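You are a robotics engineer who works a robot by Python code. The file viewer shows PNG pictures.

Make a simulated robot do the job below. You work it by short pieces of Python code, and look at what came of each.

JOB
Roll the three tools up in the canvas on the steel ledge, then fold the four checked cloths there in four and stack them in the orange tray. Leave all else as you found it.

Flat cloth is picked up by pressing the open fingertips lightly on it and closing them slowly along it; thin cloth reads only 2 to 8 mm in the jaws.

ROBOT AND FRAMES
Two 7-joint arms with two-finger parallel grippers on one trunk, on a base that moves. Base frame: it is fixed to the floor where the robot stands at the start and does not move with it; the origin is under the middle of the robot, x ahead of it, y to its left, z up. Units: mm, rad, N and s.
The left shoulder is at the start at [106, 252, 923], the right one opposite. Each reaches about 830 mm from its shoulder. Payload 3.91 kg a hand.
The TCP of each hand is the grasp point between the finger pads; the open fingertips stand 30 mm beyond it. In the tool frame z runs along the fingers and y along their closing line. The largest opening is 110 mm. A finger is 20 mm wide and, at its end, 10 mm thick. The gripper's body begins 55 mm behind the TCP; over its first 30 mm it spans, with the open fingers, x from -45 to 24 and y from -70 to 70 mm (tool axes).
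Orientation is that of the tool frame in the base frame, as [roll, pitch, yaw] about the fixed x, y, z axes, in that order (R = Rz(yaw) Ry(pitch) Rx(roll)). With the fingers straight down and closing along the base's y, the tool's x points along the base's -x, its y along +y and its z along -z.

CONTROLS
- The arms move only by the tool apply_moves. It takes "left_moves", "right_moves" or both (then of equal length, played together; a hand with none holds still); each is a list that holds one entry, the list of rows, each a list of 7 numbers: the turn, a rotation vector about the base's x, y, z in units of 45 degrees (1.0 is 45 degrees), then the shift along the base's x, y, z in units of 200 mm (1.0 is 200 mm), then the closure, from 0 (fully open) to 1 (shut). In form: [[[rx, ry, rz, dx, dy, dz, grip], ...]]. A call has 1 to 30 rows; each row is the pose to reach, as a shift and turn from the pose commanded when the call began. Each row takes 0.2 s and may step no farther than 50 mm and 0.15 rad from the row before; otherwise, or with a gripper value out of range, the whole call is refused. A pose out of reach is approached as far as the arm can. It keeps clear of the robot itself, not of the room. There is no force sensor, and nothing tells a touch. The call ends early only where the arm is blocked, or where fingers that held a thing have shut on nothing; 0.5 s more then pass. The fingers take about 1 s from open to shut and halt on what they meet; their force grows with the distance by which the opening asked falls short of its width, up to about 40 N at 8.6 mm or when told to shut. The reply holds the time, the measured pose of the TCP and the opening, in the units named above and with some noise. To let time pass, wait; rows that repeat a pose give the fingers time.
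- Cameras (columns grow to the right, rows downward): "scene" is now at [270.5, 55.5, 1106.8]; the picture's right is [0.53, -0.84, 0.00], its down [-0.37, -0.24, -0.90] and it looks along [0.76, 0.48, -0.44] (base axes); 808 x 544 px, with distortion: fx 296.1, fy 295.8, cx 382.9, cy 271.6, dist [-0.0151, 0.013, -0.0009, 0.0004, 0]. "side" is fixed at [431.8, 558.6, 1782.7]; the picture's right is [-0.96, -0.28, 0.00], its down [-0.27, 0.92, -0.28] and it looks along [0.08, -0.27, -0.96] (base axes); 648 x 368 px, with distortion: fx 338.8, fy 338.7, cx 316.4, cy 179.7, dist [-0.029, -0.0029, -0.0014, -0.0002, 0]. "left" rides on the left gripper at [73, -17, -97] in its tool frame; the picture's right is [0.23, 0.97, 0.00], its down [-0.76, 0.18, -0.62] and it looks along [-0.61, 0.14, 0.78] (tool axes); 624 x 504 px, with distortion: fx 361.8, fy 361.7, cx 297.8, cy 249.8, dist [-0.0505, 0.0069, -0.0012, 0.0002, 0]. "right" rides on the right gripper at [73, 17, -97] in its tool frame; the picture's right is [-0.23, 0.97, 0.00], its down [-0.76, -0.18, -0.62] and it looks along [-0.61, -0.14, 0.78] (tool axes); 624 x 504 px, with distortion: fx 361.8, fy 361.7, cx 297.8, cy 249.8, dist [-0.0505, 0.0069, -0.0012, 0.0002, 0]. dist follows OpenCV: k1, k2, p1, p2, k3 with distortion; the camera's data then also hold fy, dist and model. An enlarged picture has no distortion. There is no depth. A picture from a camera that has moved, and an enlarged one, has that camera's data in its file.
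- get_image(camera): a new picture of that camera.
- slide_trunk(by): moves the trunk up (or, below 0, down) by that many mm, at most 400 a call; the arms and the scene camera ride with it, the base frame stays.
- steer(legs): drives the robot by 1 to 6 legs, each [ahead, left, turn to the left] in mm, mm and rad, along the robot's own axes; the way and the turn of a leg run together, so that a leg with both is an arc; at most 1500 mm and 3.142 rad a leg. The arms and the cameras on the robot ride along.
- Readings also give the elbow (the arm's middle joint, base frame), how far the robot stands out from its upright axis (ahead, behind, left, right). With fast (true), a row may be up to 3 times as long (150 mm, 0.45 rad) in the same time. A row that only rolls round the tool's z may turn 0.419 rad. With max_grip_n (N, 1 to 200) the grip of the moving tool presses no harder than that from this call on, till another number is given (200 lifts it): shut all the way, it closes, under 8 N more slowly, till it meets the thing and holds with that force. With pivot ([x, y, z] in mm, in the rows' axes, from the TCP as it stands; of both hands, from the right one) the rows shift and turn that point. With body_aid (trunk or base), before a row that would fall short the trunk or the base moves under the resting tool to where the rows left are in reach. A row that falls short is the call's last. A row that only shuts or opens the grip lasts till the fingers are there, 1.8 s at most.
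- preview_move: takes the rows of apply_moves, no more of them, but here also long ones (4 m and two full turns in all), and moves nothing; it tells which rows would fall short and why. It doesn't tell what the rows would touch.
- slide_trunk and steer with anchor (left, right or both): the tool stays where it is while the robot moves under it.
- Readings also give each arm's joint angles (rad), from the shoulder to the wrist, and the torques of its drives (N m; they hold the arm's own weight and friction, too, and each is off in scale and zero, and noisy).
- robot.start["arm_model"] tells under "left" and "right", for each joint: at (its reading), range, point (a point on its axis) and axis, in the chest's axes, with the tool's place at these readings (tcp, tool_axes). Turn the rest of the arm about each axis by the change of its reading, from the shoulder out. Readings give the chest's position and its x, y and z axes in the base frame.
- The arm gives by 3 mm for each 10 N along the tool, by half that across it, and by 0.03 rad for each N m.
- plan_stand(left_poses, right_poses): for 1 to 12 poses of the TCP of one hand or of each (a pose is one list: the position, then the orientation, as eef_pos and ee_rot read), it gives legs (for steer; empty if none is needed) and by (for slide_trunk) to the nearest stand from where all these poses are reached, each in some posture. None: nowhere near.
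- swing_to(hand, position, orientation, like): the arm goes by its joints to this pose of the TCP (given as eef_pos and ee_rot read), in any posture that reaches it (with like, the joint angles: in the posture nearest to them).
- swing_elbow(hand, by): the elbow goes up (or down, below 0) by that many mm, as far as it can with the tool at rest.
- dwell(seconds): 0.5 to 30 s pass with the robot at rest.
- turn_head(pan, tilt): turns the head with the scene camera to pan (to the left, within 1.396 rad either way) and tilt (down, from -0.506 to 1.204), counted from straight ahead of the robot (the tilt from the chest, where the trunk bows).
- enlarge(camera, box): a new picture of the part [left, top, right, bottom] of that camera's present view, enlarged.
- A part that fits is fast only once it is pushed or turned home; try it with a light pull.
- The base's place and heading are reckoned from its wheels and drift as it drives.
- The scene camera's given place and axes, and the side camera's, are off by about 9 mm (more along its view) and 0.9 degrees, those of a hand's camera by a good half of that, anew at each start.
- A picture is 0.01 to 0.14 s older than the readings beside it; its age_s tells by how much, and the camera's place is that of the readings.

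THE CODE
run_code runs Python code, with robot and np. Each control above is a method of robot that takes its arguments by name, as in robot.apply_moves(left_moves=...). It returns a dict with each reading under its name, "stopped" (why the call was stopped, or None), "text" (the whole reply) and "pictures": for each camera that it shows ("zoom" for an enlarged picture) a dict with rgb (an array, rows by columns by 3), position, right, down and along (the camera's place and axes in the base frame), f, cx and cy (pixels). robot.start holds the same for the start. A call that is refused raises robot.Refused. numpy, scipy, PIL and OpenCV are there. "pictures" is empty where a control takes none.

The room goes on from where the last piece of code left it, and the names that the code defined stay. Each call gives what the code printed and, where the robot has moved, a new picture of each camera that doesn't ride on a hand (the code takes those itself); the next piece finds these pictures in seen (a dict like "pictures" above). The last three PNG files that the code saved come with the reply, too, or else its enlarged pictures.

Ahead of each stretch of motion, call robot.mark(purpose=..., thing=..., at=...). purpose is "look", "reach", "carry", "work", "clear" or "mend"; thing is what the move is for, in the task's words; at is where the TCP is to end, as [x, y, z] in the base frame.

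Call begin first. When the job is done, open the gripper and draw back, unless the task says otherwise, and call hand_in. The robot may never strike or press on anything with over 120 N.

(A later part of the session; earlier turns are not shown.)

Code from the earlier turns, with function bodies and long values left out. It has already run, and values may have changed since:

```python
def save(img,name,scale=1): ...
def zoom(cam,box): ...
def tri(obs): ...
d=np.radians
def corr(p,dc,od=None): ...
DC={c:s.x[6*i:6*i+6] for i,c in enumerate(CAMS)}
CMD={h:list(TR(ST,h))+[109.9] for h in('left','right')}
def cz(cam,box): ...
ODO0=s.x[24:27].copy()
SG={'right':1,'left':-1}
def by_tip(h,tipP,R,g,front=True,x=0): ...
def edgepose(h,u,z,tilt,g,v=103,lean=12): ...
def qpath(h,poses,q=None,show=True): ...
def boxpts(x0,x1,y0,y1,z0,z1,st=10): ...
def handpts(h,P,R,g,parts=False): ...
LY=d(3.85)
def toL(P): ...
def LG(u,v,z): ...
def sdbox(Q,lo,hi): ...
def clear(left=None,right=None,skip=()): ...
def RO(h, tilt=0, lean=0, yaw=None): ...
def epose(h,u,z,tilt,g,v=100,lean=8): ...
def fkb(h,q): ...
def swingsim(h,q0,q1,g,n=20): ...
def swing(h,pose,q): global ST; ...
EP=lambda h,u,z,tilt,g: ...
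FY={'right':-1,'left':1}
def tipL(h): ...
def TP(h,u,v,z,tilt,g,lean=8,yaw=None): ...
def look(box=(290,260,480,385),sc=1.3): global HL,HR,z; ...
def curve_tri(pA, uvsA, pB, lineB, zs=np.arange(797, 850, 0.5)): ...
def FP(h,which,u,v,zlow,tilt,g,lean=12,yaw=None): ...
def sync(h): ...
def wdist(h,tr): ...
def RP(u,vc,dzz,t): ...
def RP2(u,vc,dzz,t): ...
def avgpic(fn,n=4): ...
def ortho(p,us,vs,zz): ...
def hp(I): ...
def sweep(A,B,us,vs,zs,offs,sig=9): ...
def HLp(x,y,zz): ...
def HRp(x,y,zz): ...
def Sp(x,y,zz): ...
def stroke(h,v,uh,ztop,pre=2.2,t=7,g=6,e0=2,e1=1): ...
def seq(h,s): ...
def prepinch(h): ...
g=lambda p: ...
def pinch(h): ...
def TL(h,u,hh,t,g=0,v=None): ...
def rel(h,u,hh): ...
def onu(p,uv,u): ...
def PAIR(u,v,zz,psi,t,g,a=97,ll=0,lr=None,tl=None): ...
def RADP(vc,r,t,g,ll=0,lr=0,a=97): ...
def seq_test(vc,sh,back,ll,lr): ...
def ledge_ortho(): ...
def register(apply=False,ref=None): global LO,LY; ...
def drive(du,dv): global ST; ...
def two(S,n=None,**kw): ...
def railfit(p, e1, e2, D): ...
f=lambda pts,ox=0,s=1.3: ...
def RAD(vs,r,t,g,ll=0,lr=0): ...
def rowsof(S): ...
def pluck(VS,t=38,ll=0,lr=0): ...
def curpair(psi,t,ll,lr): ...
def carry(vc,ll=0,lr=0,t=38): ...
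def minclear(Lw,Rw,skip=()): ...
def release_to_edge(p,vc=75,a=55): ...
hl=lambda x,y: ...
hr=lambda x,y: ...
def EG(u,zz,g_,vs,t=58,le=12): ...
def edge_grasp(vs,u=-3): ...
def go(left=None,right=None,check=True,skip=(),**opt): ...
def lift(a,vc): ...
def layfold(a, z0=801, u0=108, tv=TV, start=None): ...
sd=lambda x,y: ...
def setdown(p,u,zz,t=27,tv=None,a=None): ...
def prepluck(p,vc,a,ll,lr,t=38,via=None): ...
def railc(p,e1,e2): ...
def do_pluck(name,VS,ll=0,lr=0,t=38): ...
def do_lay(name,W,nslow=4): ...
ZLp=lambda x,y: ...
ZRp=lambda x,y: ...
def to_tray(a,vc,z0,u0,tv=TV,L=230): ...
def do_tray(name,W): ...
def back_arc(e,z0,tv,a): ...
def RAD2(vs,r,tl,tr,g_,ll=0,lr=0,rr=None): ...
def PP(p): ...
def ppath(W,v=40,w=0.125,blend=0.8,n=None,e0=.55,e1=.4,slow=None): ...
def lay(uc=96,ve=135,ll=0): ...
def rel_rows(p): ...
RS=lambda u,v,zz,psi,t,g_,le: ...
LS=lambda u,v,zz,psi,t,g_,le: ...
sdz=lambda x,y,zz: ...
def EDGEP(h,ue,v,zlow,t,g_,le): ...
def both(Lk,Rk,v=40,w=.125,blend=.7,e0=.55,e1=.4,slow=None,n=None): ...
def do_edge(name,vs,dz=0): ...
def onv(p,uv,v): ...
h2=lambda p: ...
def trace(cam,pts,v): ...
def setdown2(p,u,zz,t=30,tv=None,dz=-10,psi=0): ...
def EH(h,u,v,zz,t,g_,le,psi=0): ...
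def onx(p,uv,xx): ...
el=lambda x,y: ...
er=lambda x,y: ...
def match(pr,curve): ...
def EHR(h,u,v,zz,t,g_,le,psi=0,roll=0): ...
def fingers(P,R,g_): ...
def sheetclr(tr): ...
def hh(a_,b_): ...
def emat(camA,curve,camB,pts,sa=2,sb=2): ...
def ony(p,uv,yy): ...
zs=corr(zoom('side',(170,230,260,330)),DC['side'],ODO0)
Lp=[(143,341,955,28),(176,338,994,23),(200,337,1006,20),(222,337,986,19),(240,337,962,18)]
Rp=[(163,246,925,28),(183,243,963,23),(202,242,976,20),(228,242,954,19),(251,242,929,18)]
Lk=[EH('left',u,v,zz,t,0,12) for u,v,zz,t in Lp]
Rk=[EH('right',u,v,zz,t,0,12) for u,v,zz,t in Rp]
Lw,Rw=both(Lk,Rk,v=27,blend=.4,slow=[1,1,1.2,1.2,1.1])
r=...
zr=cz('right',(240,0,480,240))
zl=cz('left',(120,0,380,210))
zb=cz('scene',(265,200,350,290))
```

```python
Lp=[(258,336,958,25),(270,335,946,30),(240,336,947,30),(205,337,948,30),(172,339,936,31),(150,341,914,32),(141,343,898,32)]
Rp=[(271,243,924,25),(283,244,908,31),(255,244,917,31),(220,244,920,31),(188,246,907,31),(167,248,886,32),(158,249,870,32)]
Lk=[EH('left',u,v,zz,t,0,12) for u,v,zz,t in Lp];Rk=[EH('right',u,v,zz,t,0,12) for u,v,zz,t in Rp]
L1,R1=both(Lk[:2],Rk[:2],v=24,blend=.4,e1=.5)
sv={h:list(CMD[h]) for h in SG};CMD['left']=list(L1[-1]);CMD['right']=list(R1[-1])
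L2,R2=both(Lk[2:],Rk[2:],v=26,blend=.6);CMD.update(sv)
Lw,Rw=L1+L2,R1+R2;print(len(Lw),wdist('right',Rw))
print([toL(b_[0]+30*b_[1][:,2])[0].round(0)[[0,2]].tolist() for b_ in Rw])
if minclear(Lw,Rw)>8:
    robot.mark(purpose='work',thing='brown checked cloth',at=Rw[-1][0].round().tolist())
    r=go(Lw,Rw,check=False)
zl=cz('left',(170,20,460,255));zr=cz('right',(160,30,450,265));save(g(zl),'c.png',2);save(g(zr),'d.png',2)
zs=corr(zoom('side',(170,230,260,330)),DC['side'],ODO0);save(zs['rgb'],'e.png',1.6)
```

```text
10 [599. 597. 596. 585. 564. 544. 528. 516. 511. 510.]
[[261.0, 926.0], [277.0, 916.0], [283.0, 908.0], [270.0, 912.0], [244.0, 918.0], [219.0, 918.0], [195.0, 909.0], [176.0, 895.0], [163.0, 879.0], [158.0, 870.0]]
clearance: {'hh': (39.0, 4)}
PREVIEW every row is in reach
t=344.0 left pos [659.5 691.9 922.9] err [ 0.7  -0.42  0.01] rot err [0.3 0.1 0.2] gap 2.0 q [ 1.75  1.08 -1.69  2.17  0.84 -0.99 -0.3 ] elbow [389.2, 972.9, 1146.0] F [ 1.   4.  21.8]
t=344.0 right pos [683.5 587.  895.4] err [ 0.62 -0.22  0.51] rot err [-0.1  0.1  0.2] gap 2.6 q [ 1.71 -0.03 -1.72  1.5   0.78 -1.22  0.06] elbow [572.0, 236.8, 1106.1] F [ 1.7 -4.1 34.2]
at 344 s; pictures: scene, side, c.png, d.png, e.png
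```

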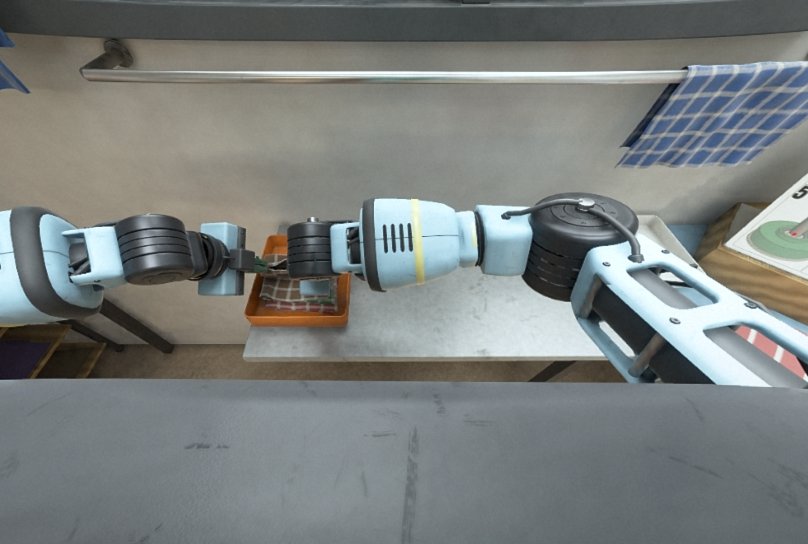

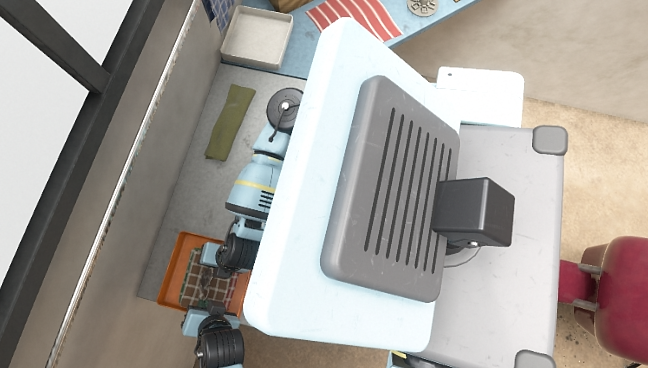

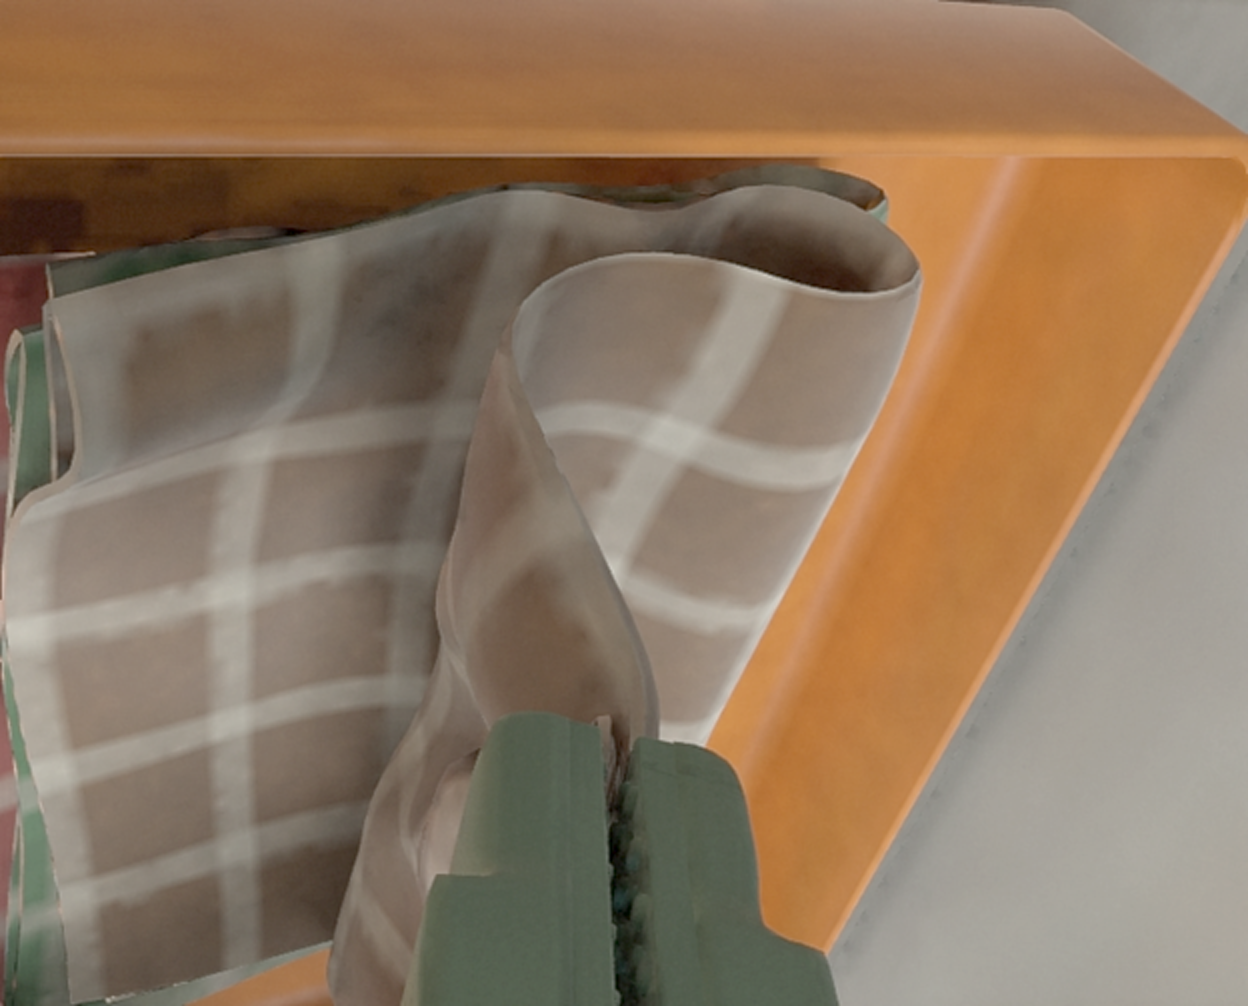

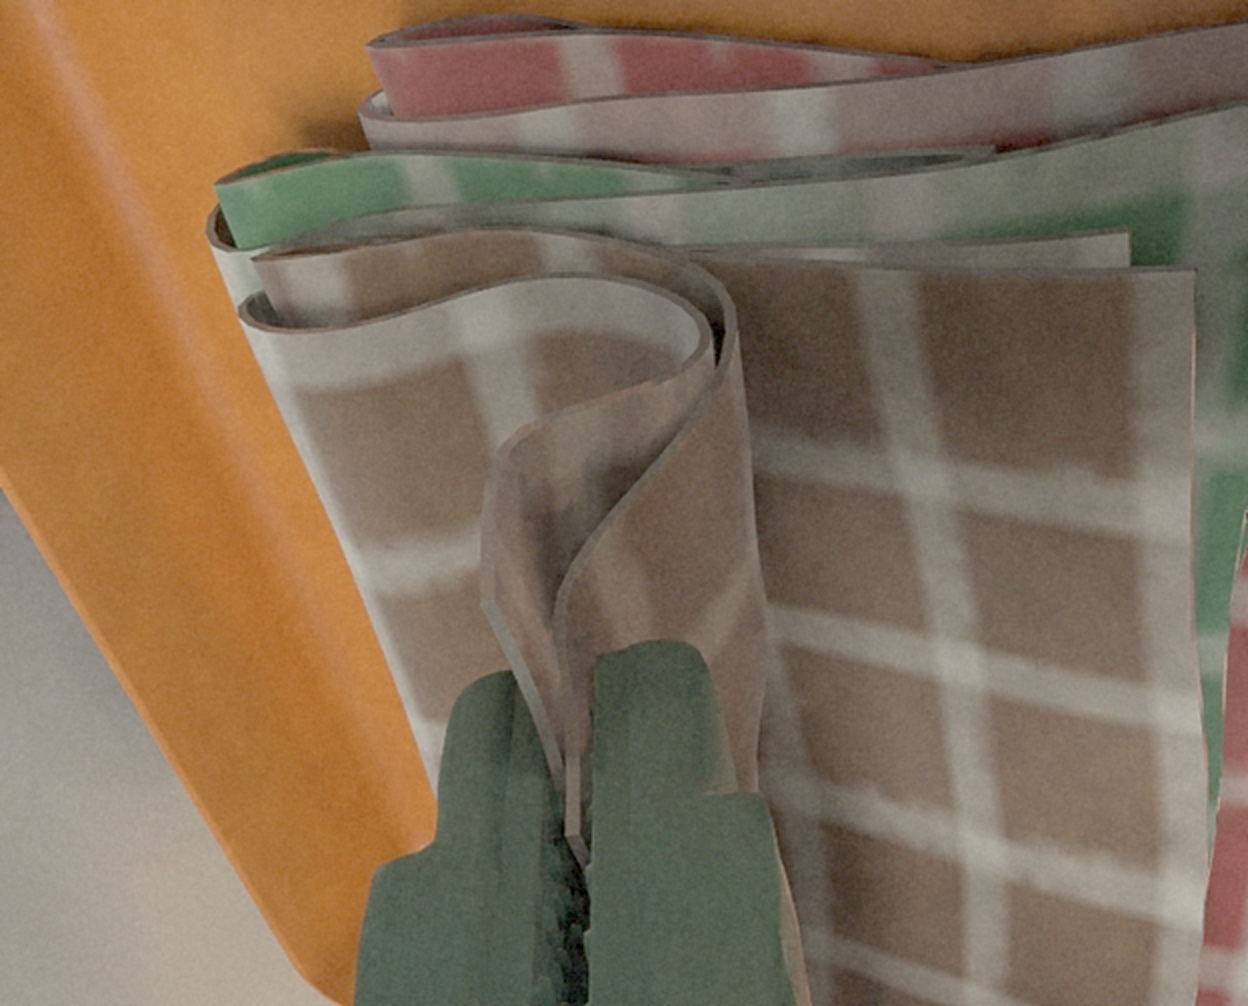

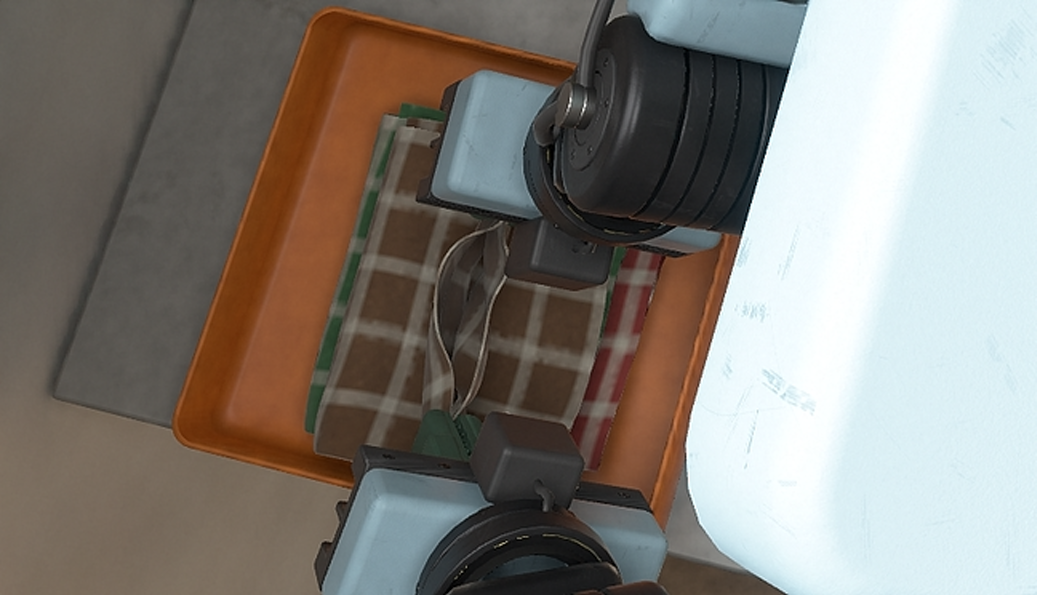

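```python
es=lambda x,y:(zs,(x/1.6,y/1.6))
x,e=tri([(zr,h2((248,325))),es(399,127)]);print('outer apex',toL(x)[0].round(0),e)
x,e=tri([(zl,h2((918,275))),es(314,452)]);print('left apex',toL(x)[0].round(0),e)
for v in (218,222):
    print('R bottom',v);trace(zr,[(1196,270),(1165,270),(890,272),(1130,234)],v)
    print('R inner top',v);trace(zr,[(252,260),(320,250),(450,232),(562,235),(680,258),(732,320),(700,420),(570,580),(560,680)],v)
for v in (222,227):
    print('R outer top',v);trace(zr,[(240,312),(270,330),(380,320),(485,288),(600,277),(700,310),(700,360),(560,410),(497,455),(487,600)],v)
for v in (358,363):
    print('L',v);trace(zl,[(50,298),(315,235),(530,192),(740,190),(830,195),(918,275),(860,293),(760,272),(640,254),(520,310),(570,490),(655,700)],v)
```

```text
outer apex [229. 231. 830.] [0.42833783102518763, 0.428337831025222]
left apex [211. 370. 851.] [3.5124961291225234, 3.5124961291224697]
R bottom 218
   [116. 218. 830.] 0
   [118. 218. 830.] 2
   [142. 218. 833.] 26
   [123. 218. 825.] 46
R inner top 218
   [215. 218. 838.] 0
   [207. 218. 835.] 8
   [193. 218. 830.] 24
   [179. 218. 829.] 37
   [164. 218. 832.] 53
   [153. 218. 842.] 67
   [149. 218. 857.] 83
   [150. 218. 879.] 104
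   [144. 218. 889.] 116
R bottom 222
   [118. 222. 823.] 0
   [120. 222. 823.] 3
   [145. 222. 826.] 27
   [125. 222. 818.] 49
R inner top 222
   [222. 222. 831.] 0
   [214. 222. 828.] 9
   [199. 222. 823.] 25
   [184. 222. 822.] 40
   [168. 222. 826.] 56
   [157. 222. 836.] 71
   [152. 222. 852.] 87
   [153. 222. 874.] 110
   [148. 222. 885.] 123
R outer top 222
   [216. 222. 841.] 0
   [209. 222. 844.] 7
   [197. 222. 841.] 21
   [187. 222. 833.] 32
   [175. 222. 830.] 45
   [161. 222. 835.] 60
   [157. 222. 843.] 69
   [167. 222. 852.] 83
   [169. 222. 860.] 91
   [159. 222. 878.] 112
R outer top 227
   [225. 227. 834.] 0
   [218. 227. 837.] 8
   [204. 227. 833.] 22
   [194. 227. 825.] 34
   [181. 227. 822.] 48
   [166. 227. 827.] 64
   [162. 227. 835.] 73
   [172. 227. 846.] 88
   [175. 227. 854.] 97
   [164. 227. 873.] 119
L 358
   [112. 358. 831.] 0
   [145. 358. 820.] 35
   [179. 358. 811.] 70
   [212. 358. 811.] 103
   [227. 358. 812.] 118
   [227. 358. 833.] 139
   [214. 358. 837.] 153
   [201. 358. 831.] 167
   [186. 358. 826.] 183
   [163. 358. 837.] 209
   [151. 358. 869.] 243
   [143. 358. 899.] 273
L 363
   [109. 363. 840.] 0
   [140. 363. 830.] 33
   [172. 363. 821.] 65
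   [203. 363. 821.] 97
   [217. 363. 822.] 111
   [217. 363. 842.] 131
   [205. 363. 845.] 144
   [193. 363. 840.] 156
   [179. 363. 835.] 172
   [157. 363. 845.] 196
   [146. 363. 876.] 228
   [138. 363. 903.] 257
at 344 s; pictures: none, as the robot has not moved
```

```python
Lp=[(146,341,948,30),(177,338,990,27),(205,336,1002,27),(236,335,985,30),(266,335,962,34),(290,335,936,39),(298,335,921,41)]
Rp=[(164,247,915,30),(185,245,957,27),(209,244,971,27),(241,244,951,30),(273,244,926,34),(298,244,900,39),(306,244,885,41)]
Lk=[EH('left',u,v,zz,t,0,12) for u,v,zz,t in Lp];Rk=[EH('right',u,v,zz,t,0,12) for u,v,zz,t in Rp]
Lw,Rw=both(Lk,Rk,v=29,blend=.45,slow=[1,1,1.1,1.1,1.1,1.1,1.1]);print(len(Lw),wdist('right',Rw))
if minclear(Lw,Rw)>8:
    robot.mark(purpose='mend',thing='brown checked cloth',at=Rw[-1][0].round().tolist())
    r=go(Lw,Rw,check=False)
look((220,210,390,345))
zr=cz('right',(260,20,624,300));save(g(zr),'d.png',2)
```

```text
11 [508. 507. 513. 523. 537. 551. 564. 576. 587. 595. 599.]
clearance: {'hh': (37.6, 10)}
PREVIEW every row is in reach
t=346.8 left pos [812.4 694.4 943. ] err [ 0.11 -0.18 -0.15] rot err [-0.1 -0.   0.1] gap 2.0 q [ 1.78  0.83 -1.65  1.67  0.92 -0.8  -0.52] elbow [457.1, 921.7, 1143.1] F [-0.9  3.9 24.4]
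t=346.8 right pos [827.8 591.3 908.5] err [ 0.61 -0.58  1.35] rot err [-0.3 -0.1  0.2] gap 2.6 q [ 1.73 -0.16 -1.69  0.93  0.8  -0.92 -0.27] elbow [562.9, 279.0, 1111.9] F [ 4.3  1.5 31.8]
at 347 s; pictures: scene, side, a.png, b.png, d.png
```

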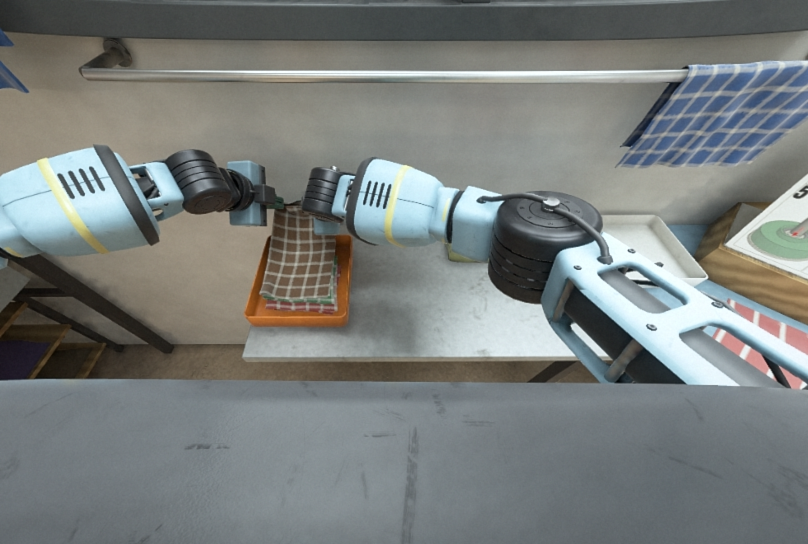

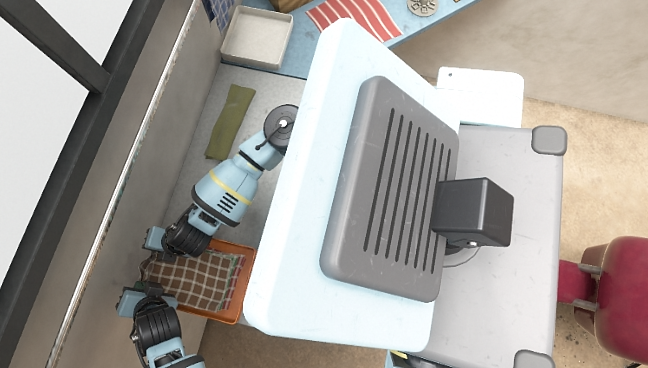

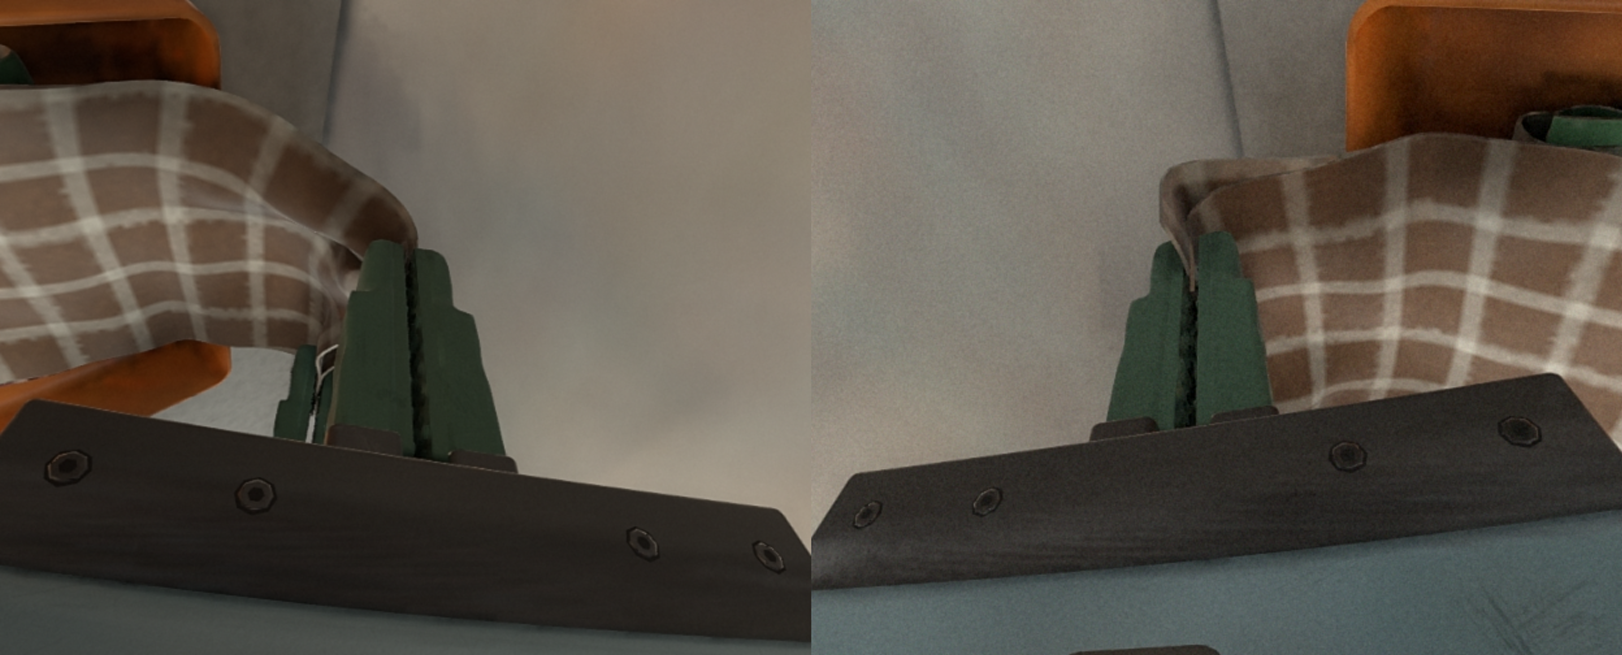

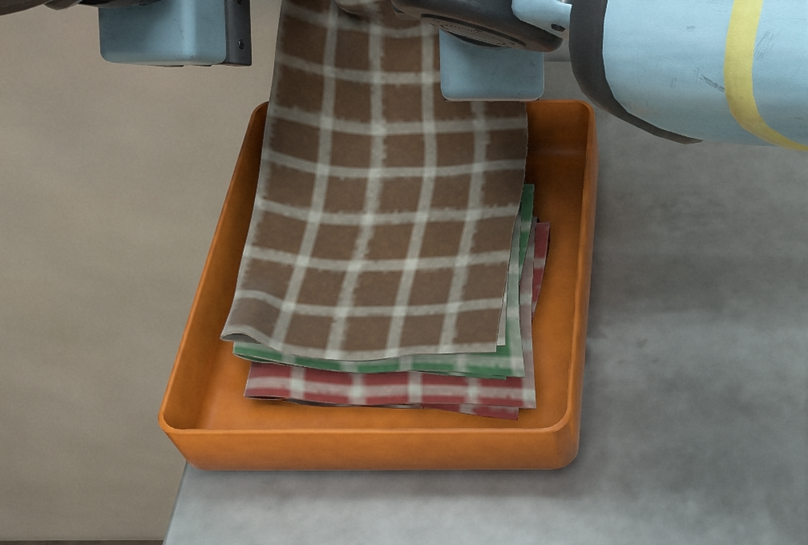

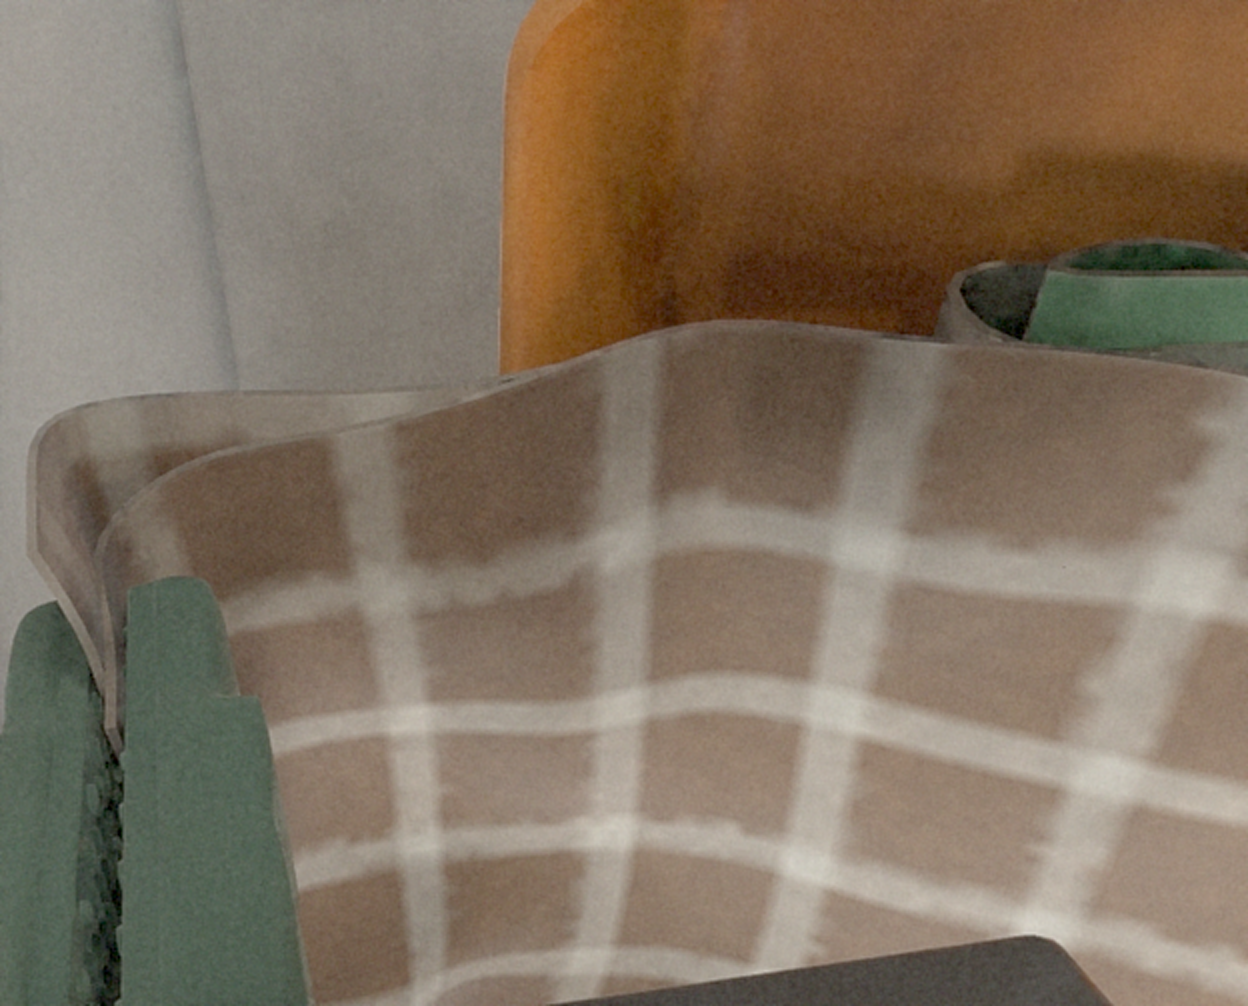

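```python
Lp=[(280,336,940,38),(252,336,952,34),(222,337,954,32),(186,339,944,32),(158,341,925,32),(141,343,900,32)]
Rp=[(288,244,908,38),(260,244,924,34),(232,244,927,32),(200,245,918,32),(177,247,899,32),(161,249,875,32)]
Lk=[EH('left',u,v,zz,t,0,12) for u,v,zz,t in Lp];Rk=[EH('right',u,v,zz,t,0,12) for u,v,zz,t in Rp]
Lw,Rw=both(Lk,Rk,v=28,blend=.5);print(len(Lw))
if minclear(Lw,Rw)>8:
    robot.mark(purpose='work',thing='brown checked cloth',at=Rw[-1][0].round().tolist())
    r=go(Lw,Rw,check=False)
zl=cz('left',(170,20,460,255));zr=cz('right',(160,30,450,265));save(g(zl),'c.png',2);save(g(zr),'d.png',2)
zs=corr(zoom('side',(170,230,260,330)),DC['side'],ODO0);save(zs['rgb'],'e.png',1.6)
```

```text
8
clearance: {'hh': (37.9, 1)}
PREVIEW every row is in reach
t=348.9 left pos [659.2 692.2 924.9] err [ 0.4  -0.12  0.01] rot err [ 0.1 -0.1  0.3] gap 2.0 q [ 1.75  1.09 -1.69  2.18  0.84 -0.99 -0.3 ] elbow [388.2, 974.1, 1147.0] F [-0.9  5.  22.6]
t=348.9 right pos [686.9 587.5 900.4] err [1.03 0.08 0.51] rot err [ 0.2 -0.3 -0. ] gap 2.6 q [ 1.72 -0.03 -1.71  1.5   0.78 -1.22  0.06] elbow [573.0, 237.0, 1108.0] F [ 3.1 -0.8 33.3]
at 349 s; pictures: scene, side, c.png, d.png, e.png
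```

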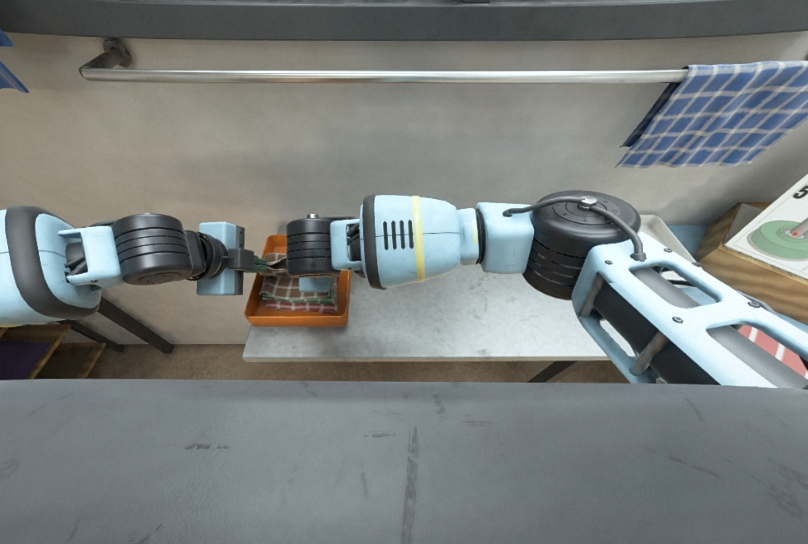

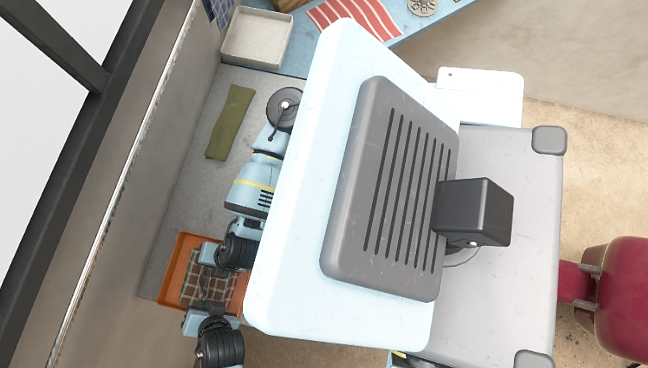

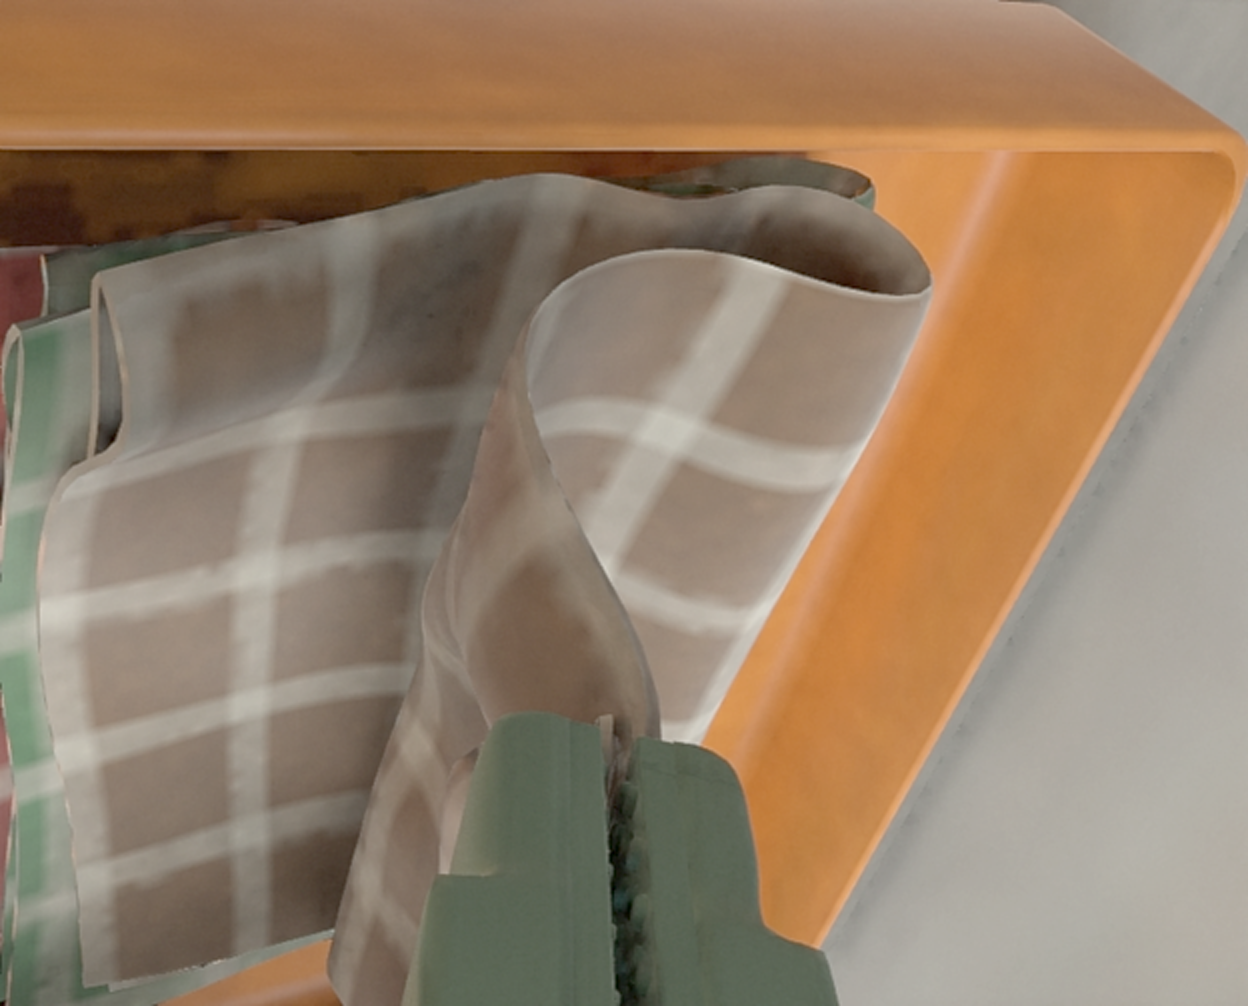

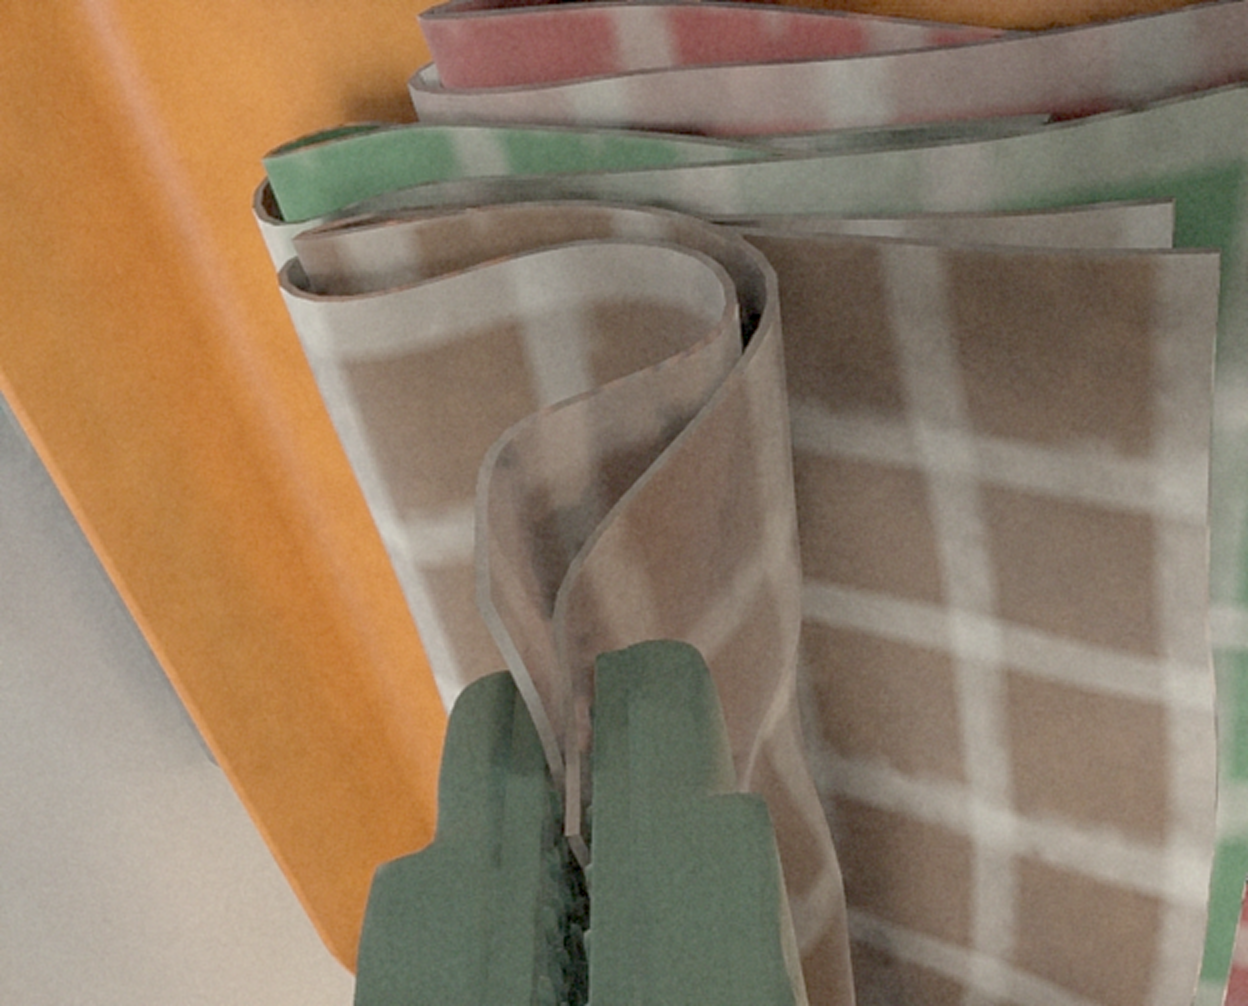

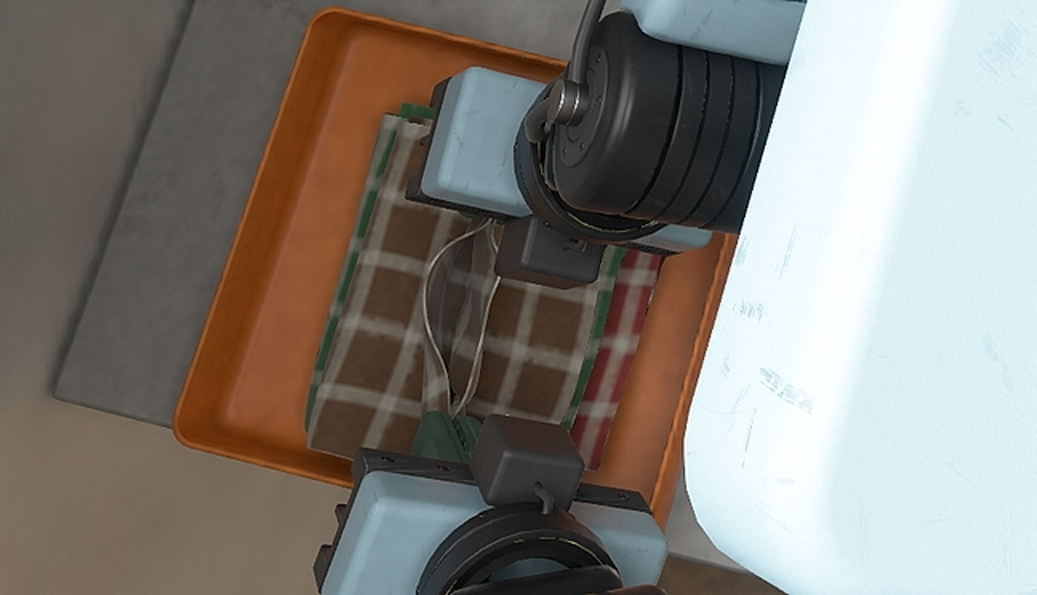

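```python
Lp=[(152,341,948,30),(196,337,982,28),(236,335,984,30),(266,335,962,34),(290,335,936,39),(297,335,922,41)]
Rp=[(168,247,920,30),(204,244,951,28),(241,244,951,30),(273,244,926,34),(298,244,900,39),(305,244,886,41)]
Lk=[EH('left',u,v,zz,t,0,12) for u,v,zz,t in Lp];Rk=[EH('right',u,v,zz,t,0,12) for u,v,zz,t in Rp]
L1,R1=both(Lk,Rk,v=32,blend=.45)
sv={h:list(CMD[h]) for h in SG};CMD['left']=list(L1[-1]);CMD['right']=list(R1[-1])
Lp=[(280,335,931,39),(254,335,939,37),(224,336,939,35),(190,338,931,34),(163,340,917,33),(146,342,897,32)]
Rp=[(288,245,896,39),(262,245,902,37),(235,245,902,35),(205,246,896,34),(183,247,884,33),(169,249,868,32)]
Lk=[EH('left',u,v,zz,t,0,12) for u,v,zz,t in Lp];Rk=[EH('right',u,v,zz,t,0,12) for u,v,zz,t in Rp]
L2,R2=both(Lk,Rk,v=28,blend=.5);CMD.update(sv)
Lw,Rw=L1+L2,R1+R2;print(len(Lw))
if minclear(Lw,Rw)>8:
    robot.mark(purpose='mend',thing='brown checked cloth',at=Rw[-1][0].round().tolist())
    r=go(Lw,Rw,check=False)
zl=cz('left',(170,20,460,255));zr=cz('right',(140,30,470,295));save(g(zl),'c.png',2);save(g(zr),'d.png',2)
zs=corr(zoom('side',(170,230,260,330)),DC['side'],ODO0);save(zs['rgb'],'e.png',1.6)
```

```text
17
clearance: {'hh': (37.1, 9)}
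PREVIEW every row is in reach
t=352.9 left pos [664.9 691.2 921.4] err [ 1.05 -0.45 -0.49] rot err [0.  0.2 0.3] gap 2.0 q [ 1.74  1.07 -1.68  2.15  0.85 -0.98 -0.31] elbow [392.0, 970.9, 1144.0] F [-1.4  6.3 24.3]
t=352.9 right pos [695.1 588.  894.1] err [1.25 0.05 1.21] rot err [-0.1 -0.3  0. ] gap 2.6 q [ 1.69 -0.04 -1.69  1.45  0.76 -1.21  0.02] elbow [569.9, 239.0, 1100.1] F [ 4.1  0.3 31.5]
at 353 s; pictures: scene, side, c.png, d.png, e.png
```

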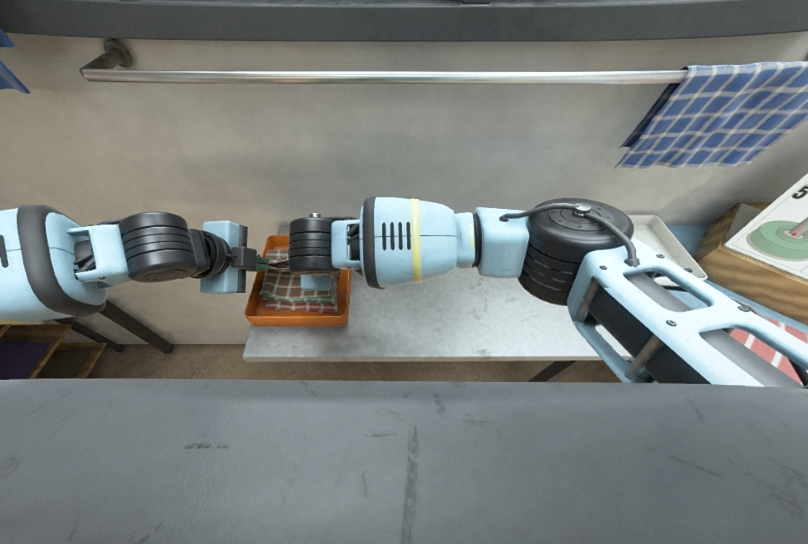

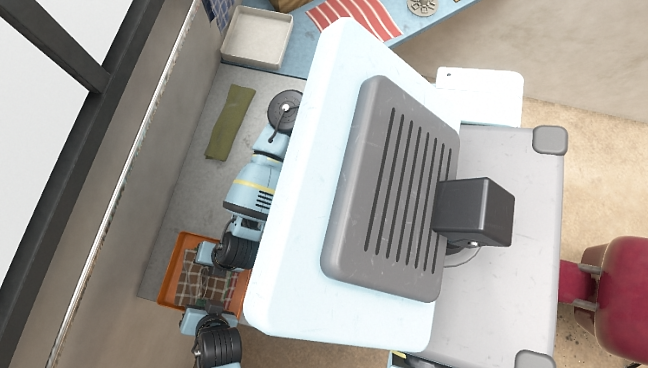

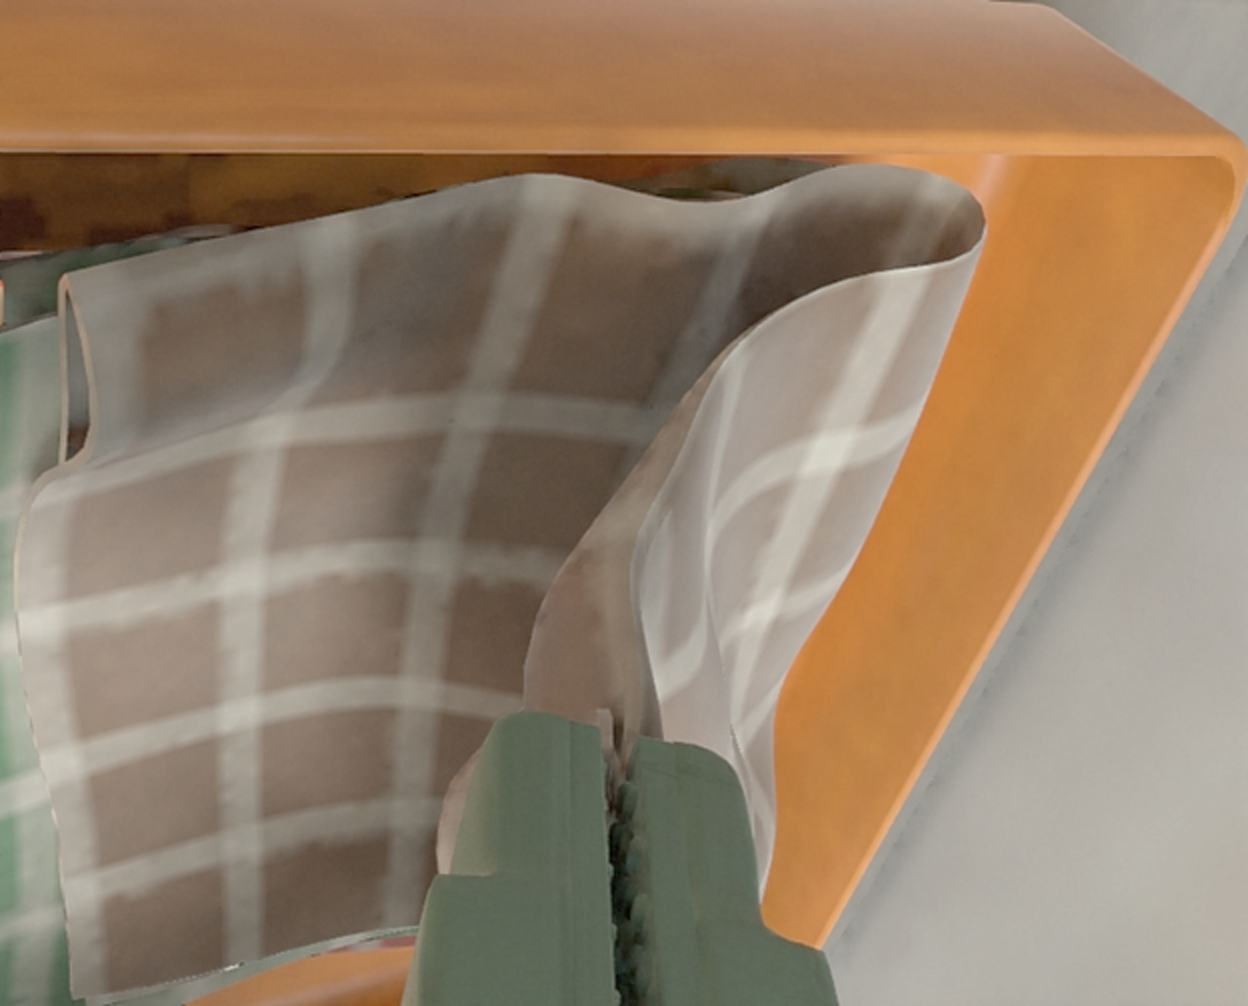

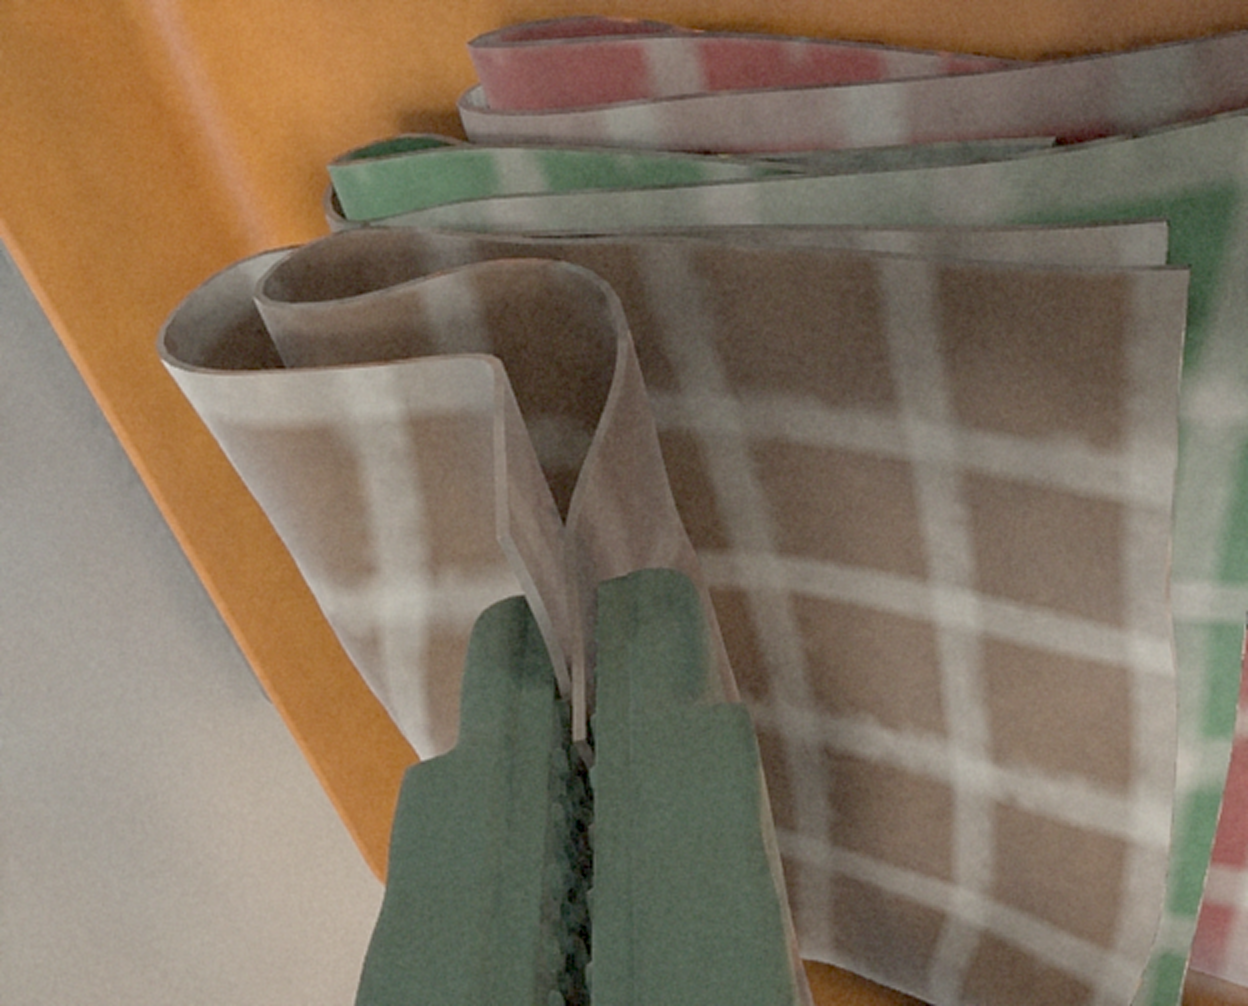

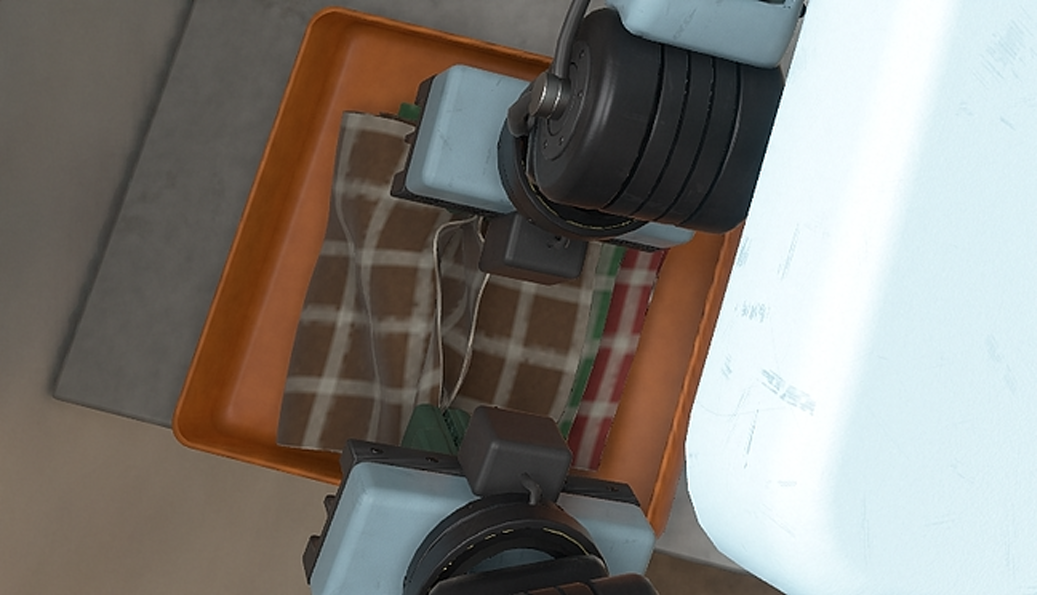

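```python
def EF(h,u,v,zz,t,g_,le,psi=0):
    R=RO(h,t,le,LY+d(psi));return (LG(u,v,zz)-R@np.array([0,FY[h]*g_/2,30]),R,g_)
Lw=[EF('left',*p,12) for p in ((138,343,895,31,0),(131,345,880,28,0),(129,347,862,25,0),(129,348,850,22,0),(130,348,849,19,14),(130,348,849,15,24),(130,348,850,13,28),(131,348,866,13,28),(131,348,900,15,28))]
Rw=[EF('right',*p,12) for p in ((163,250,866,31,0),(156,251,857,28,0),(152,252,844,24,0),(151,253,835,20,0),(152,253,834,15,14),(152,253,834,10,30),(152,253,835,8,40),(153,253,852,9,40),(153,253,886,13,40))]
print(wdist('left',Lw),wdist('right',Rw))
if minclear(Lw,Rw)>8:
    robot.mark(purpose='work',thing='brown checked cloth',at=Rw[3][0].round().tolist())
    r=go(Lw[:7],Rw[:7],check=False)
look((220,210,390,345))
zl=cz('left',(120,80,420,320));zr=cz('right',(170,80,470,320));save(np.hstack([g(zl),g(zr)]),'e.png',1.3)
```

```text
[351. 357. 369. 382. 386. 393. 397. 393. 379.] [517. 520. 530. 540. 549. 555. 557. 551. 534.]
clearance: {('left', 'fing', 'trayL'): (17.2, 5), 'hh': (38.0, 7)}
PREVIEW every row is in reach
t=354.8 left pos [644.  696.1 875.7] err [ 1.2  -0.16  0.26] rot err [ 0.3 -0.   0.1] gap 27.8 q [ 1.76  1.01 -1.74  2.    1.23 -1.02 -0.51] elbow [408.9, 959.9, 1142.0] F [-0.8  6.3 26.9]
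t=354.8 right pos [669.4 590.3 862.6] err [1.1  0.05 1.32] rot err [ 0.2 -0.1 -0.2] gap 39.7 q [ 1.63 -0.08 -1.58  1.24  1.18 -1.24 -0.25] elbow [562.2, 254.3, 1081.9] F [ 7.4  2.  31.6]
at 355 s; pictures: scene, side, a.png, b.png, e.png
```

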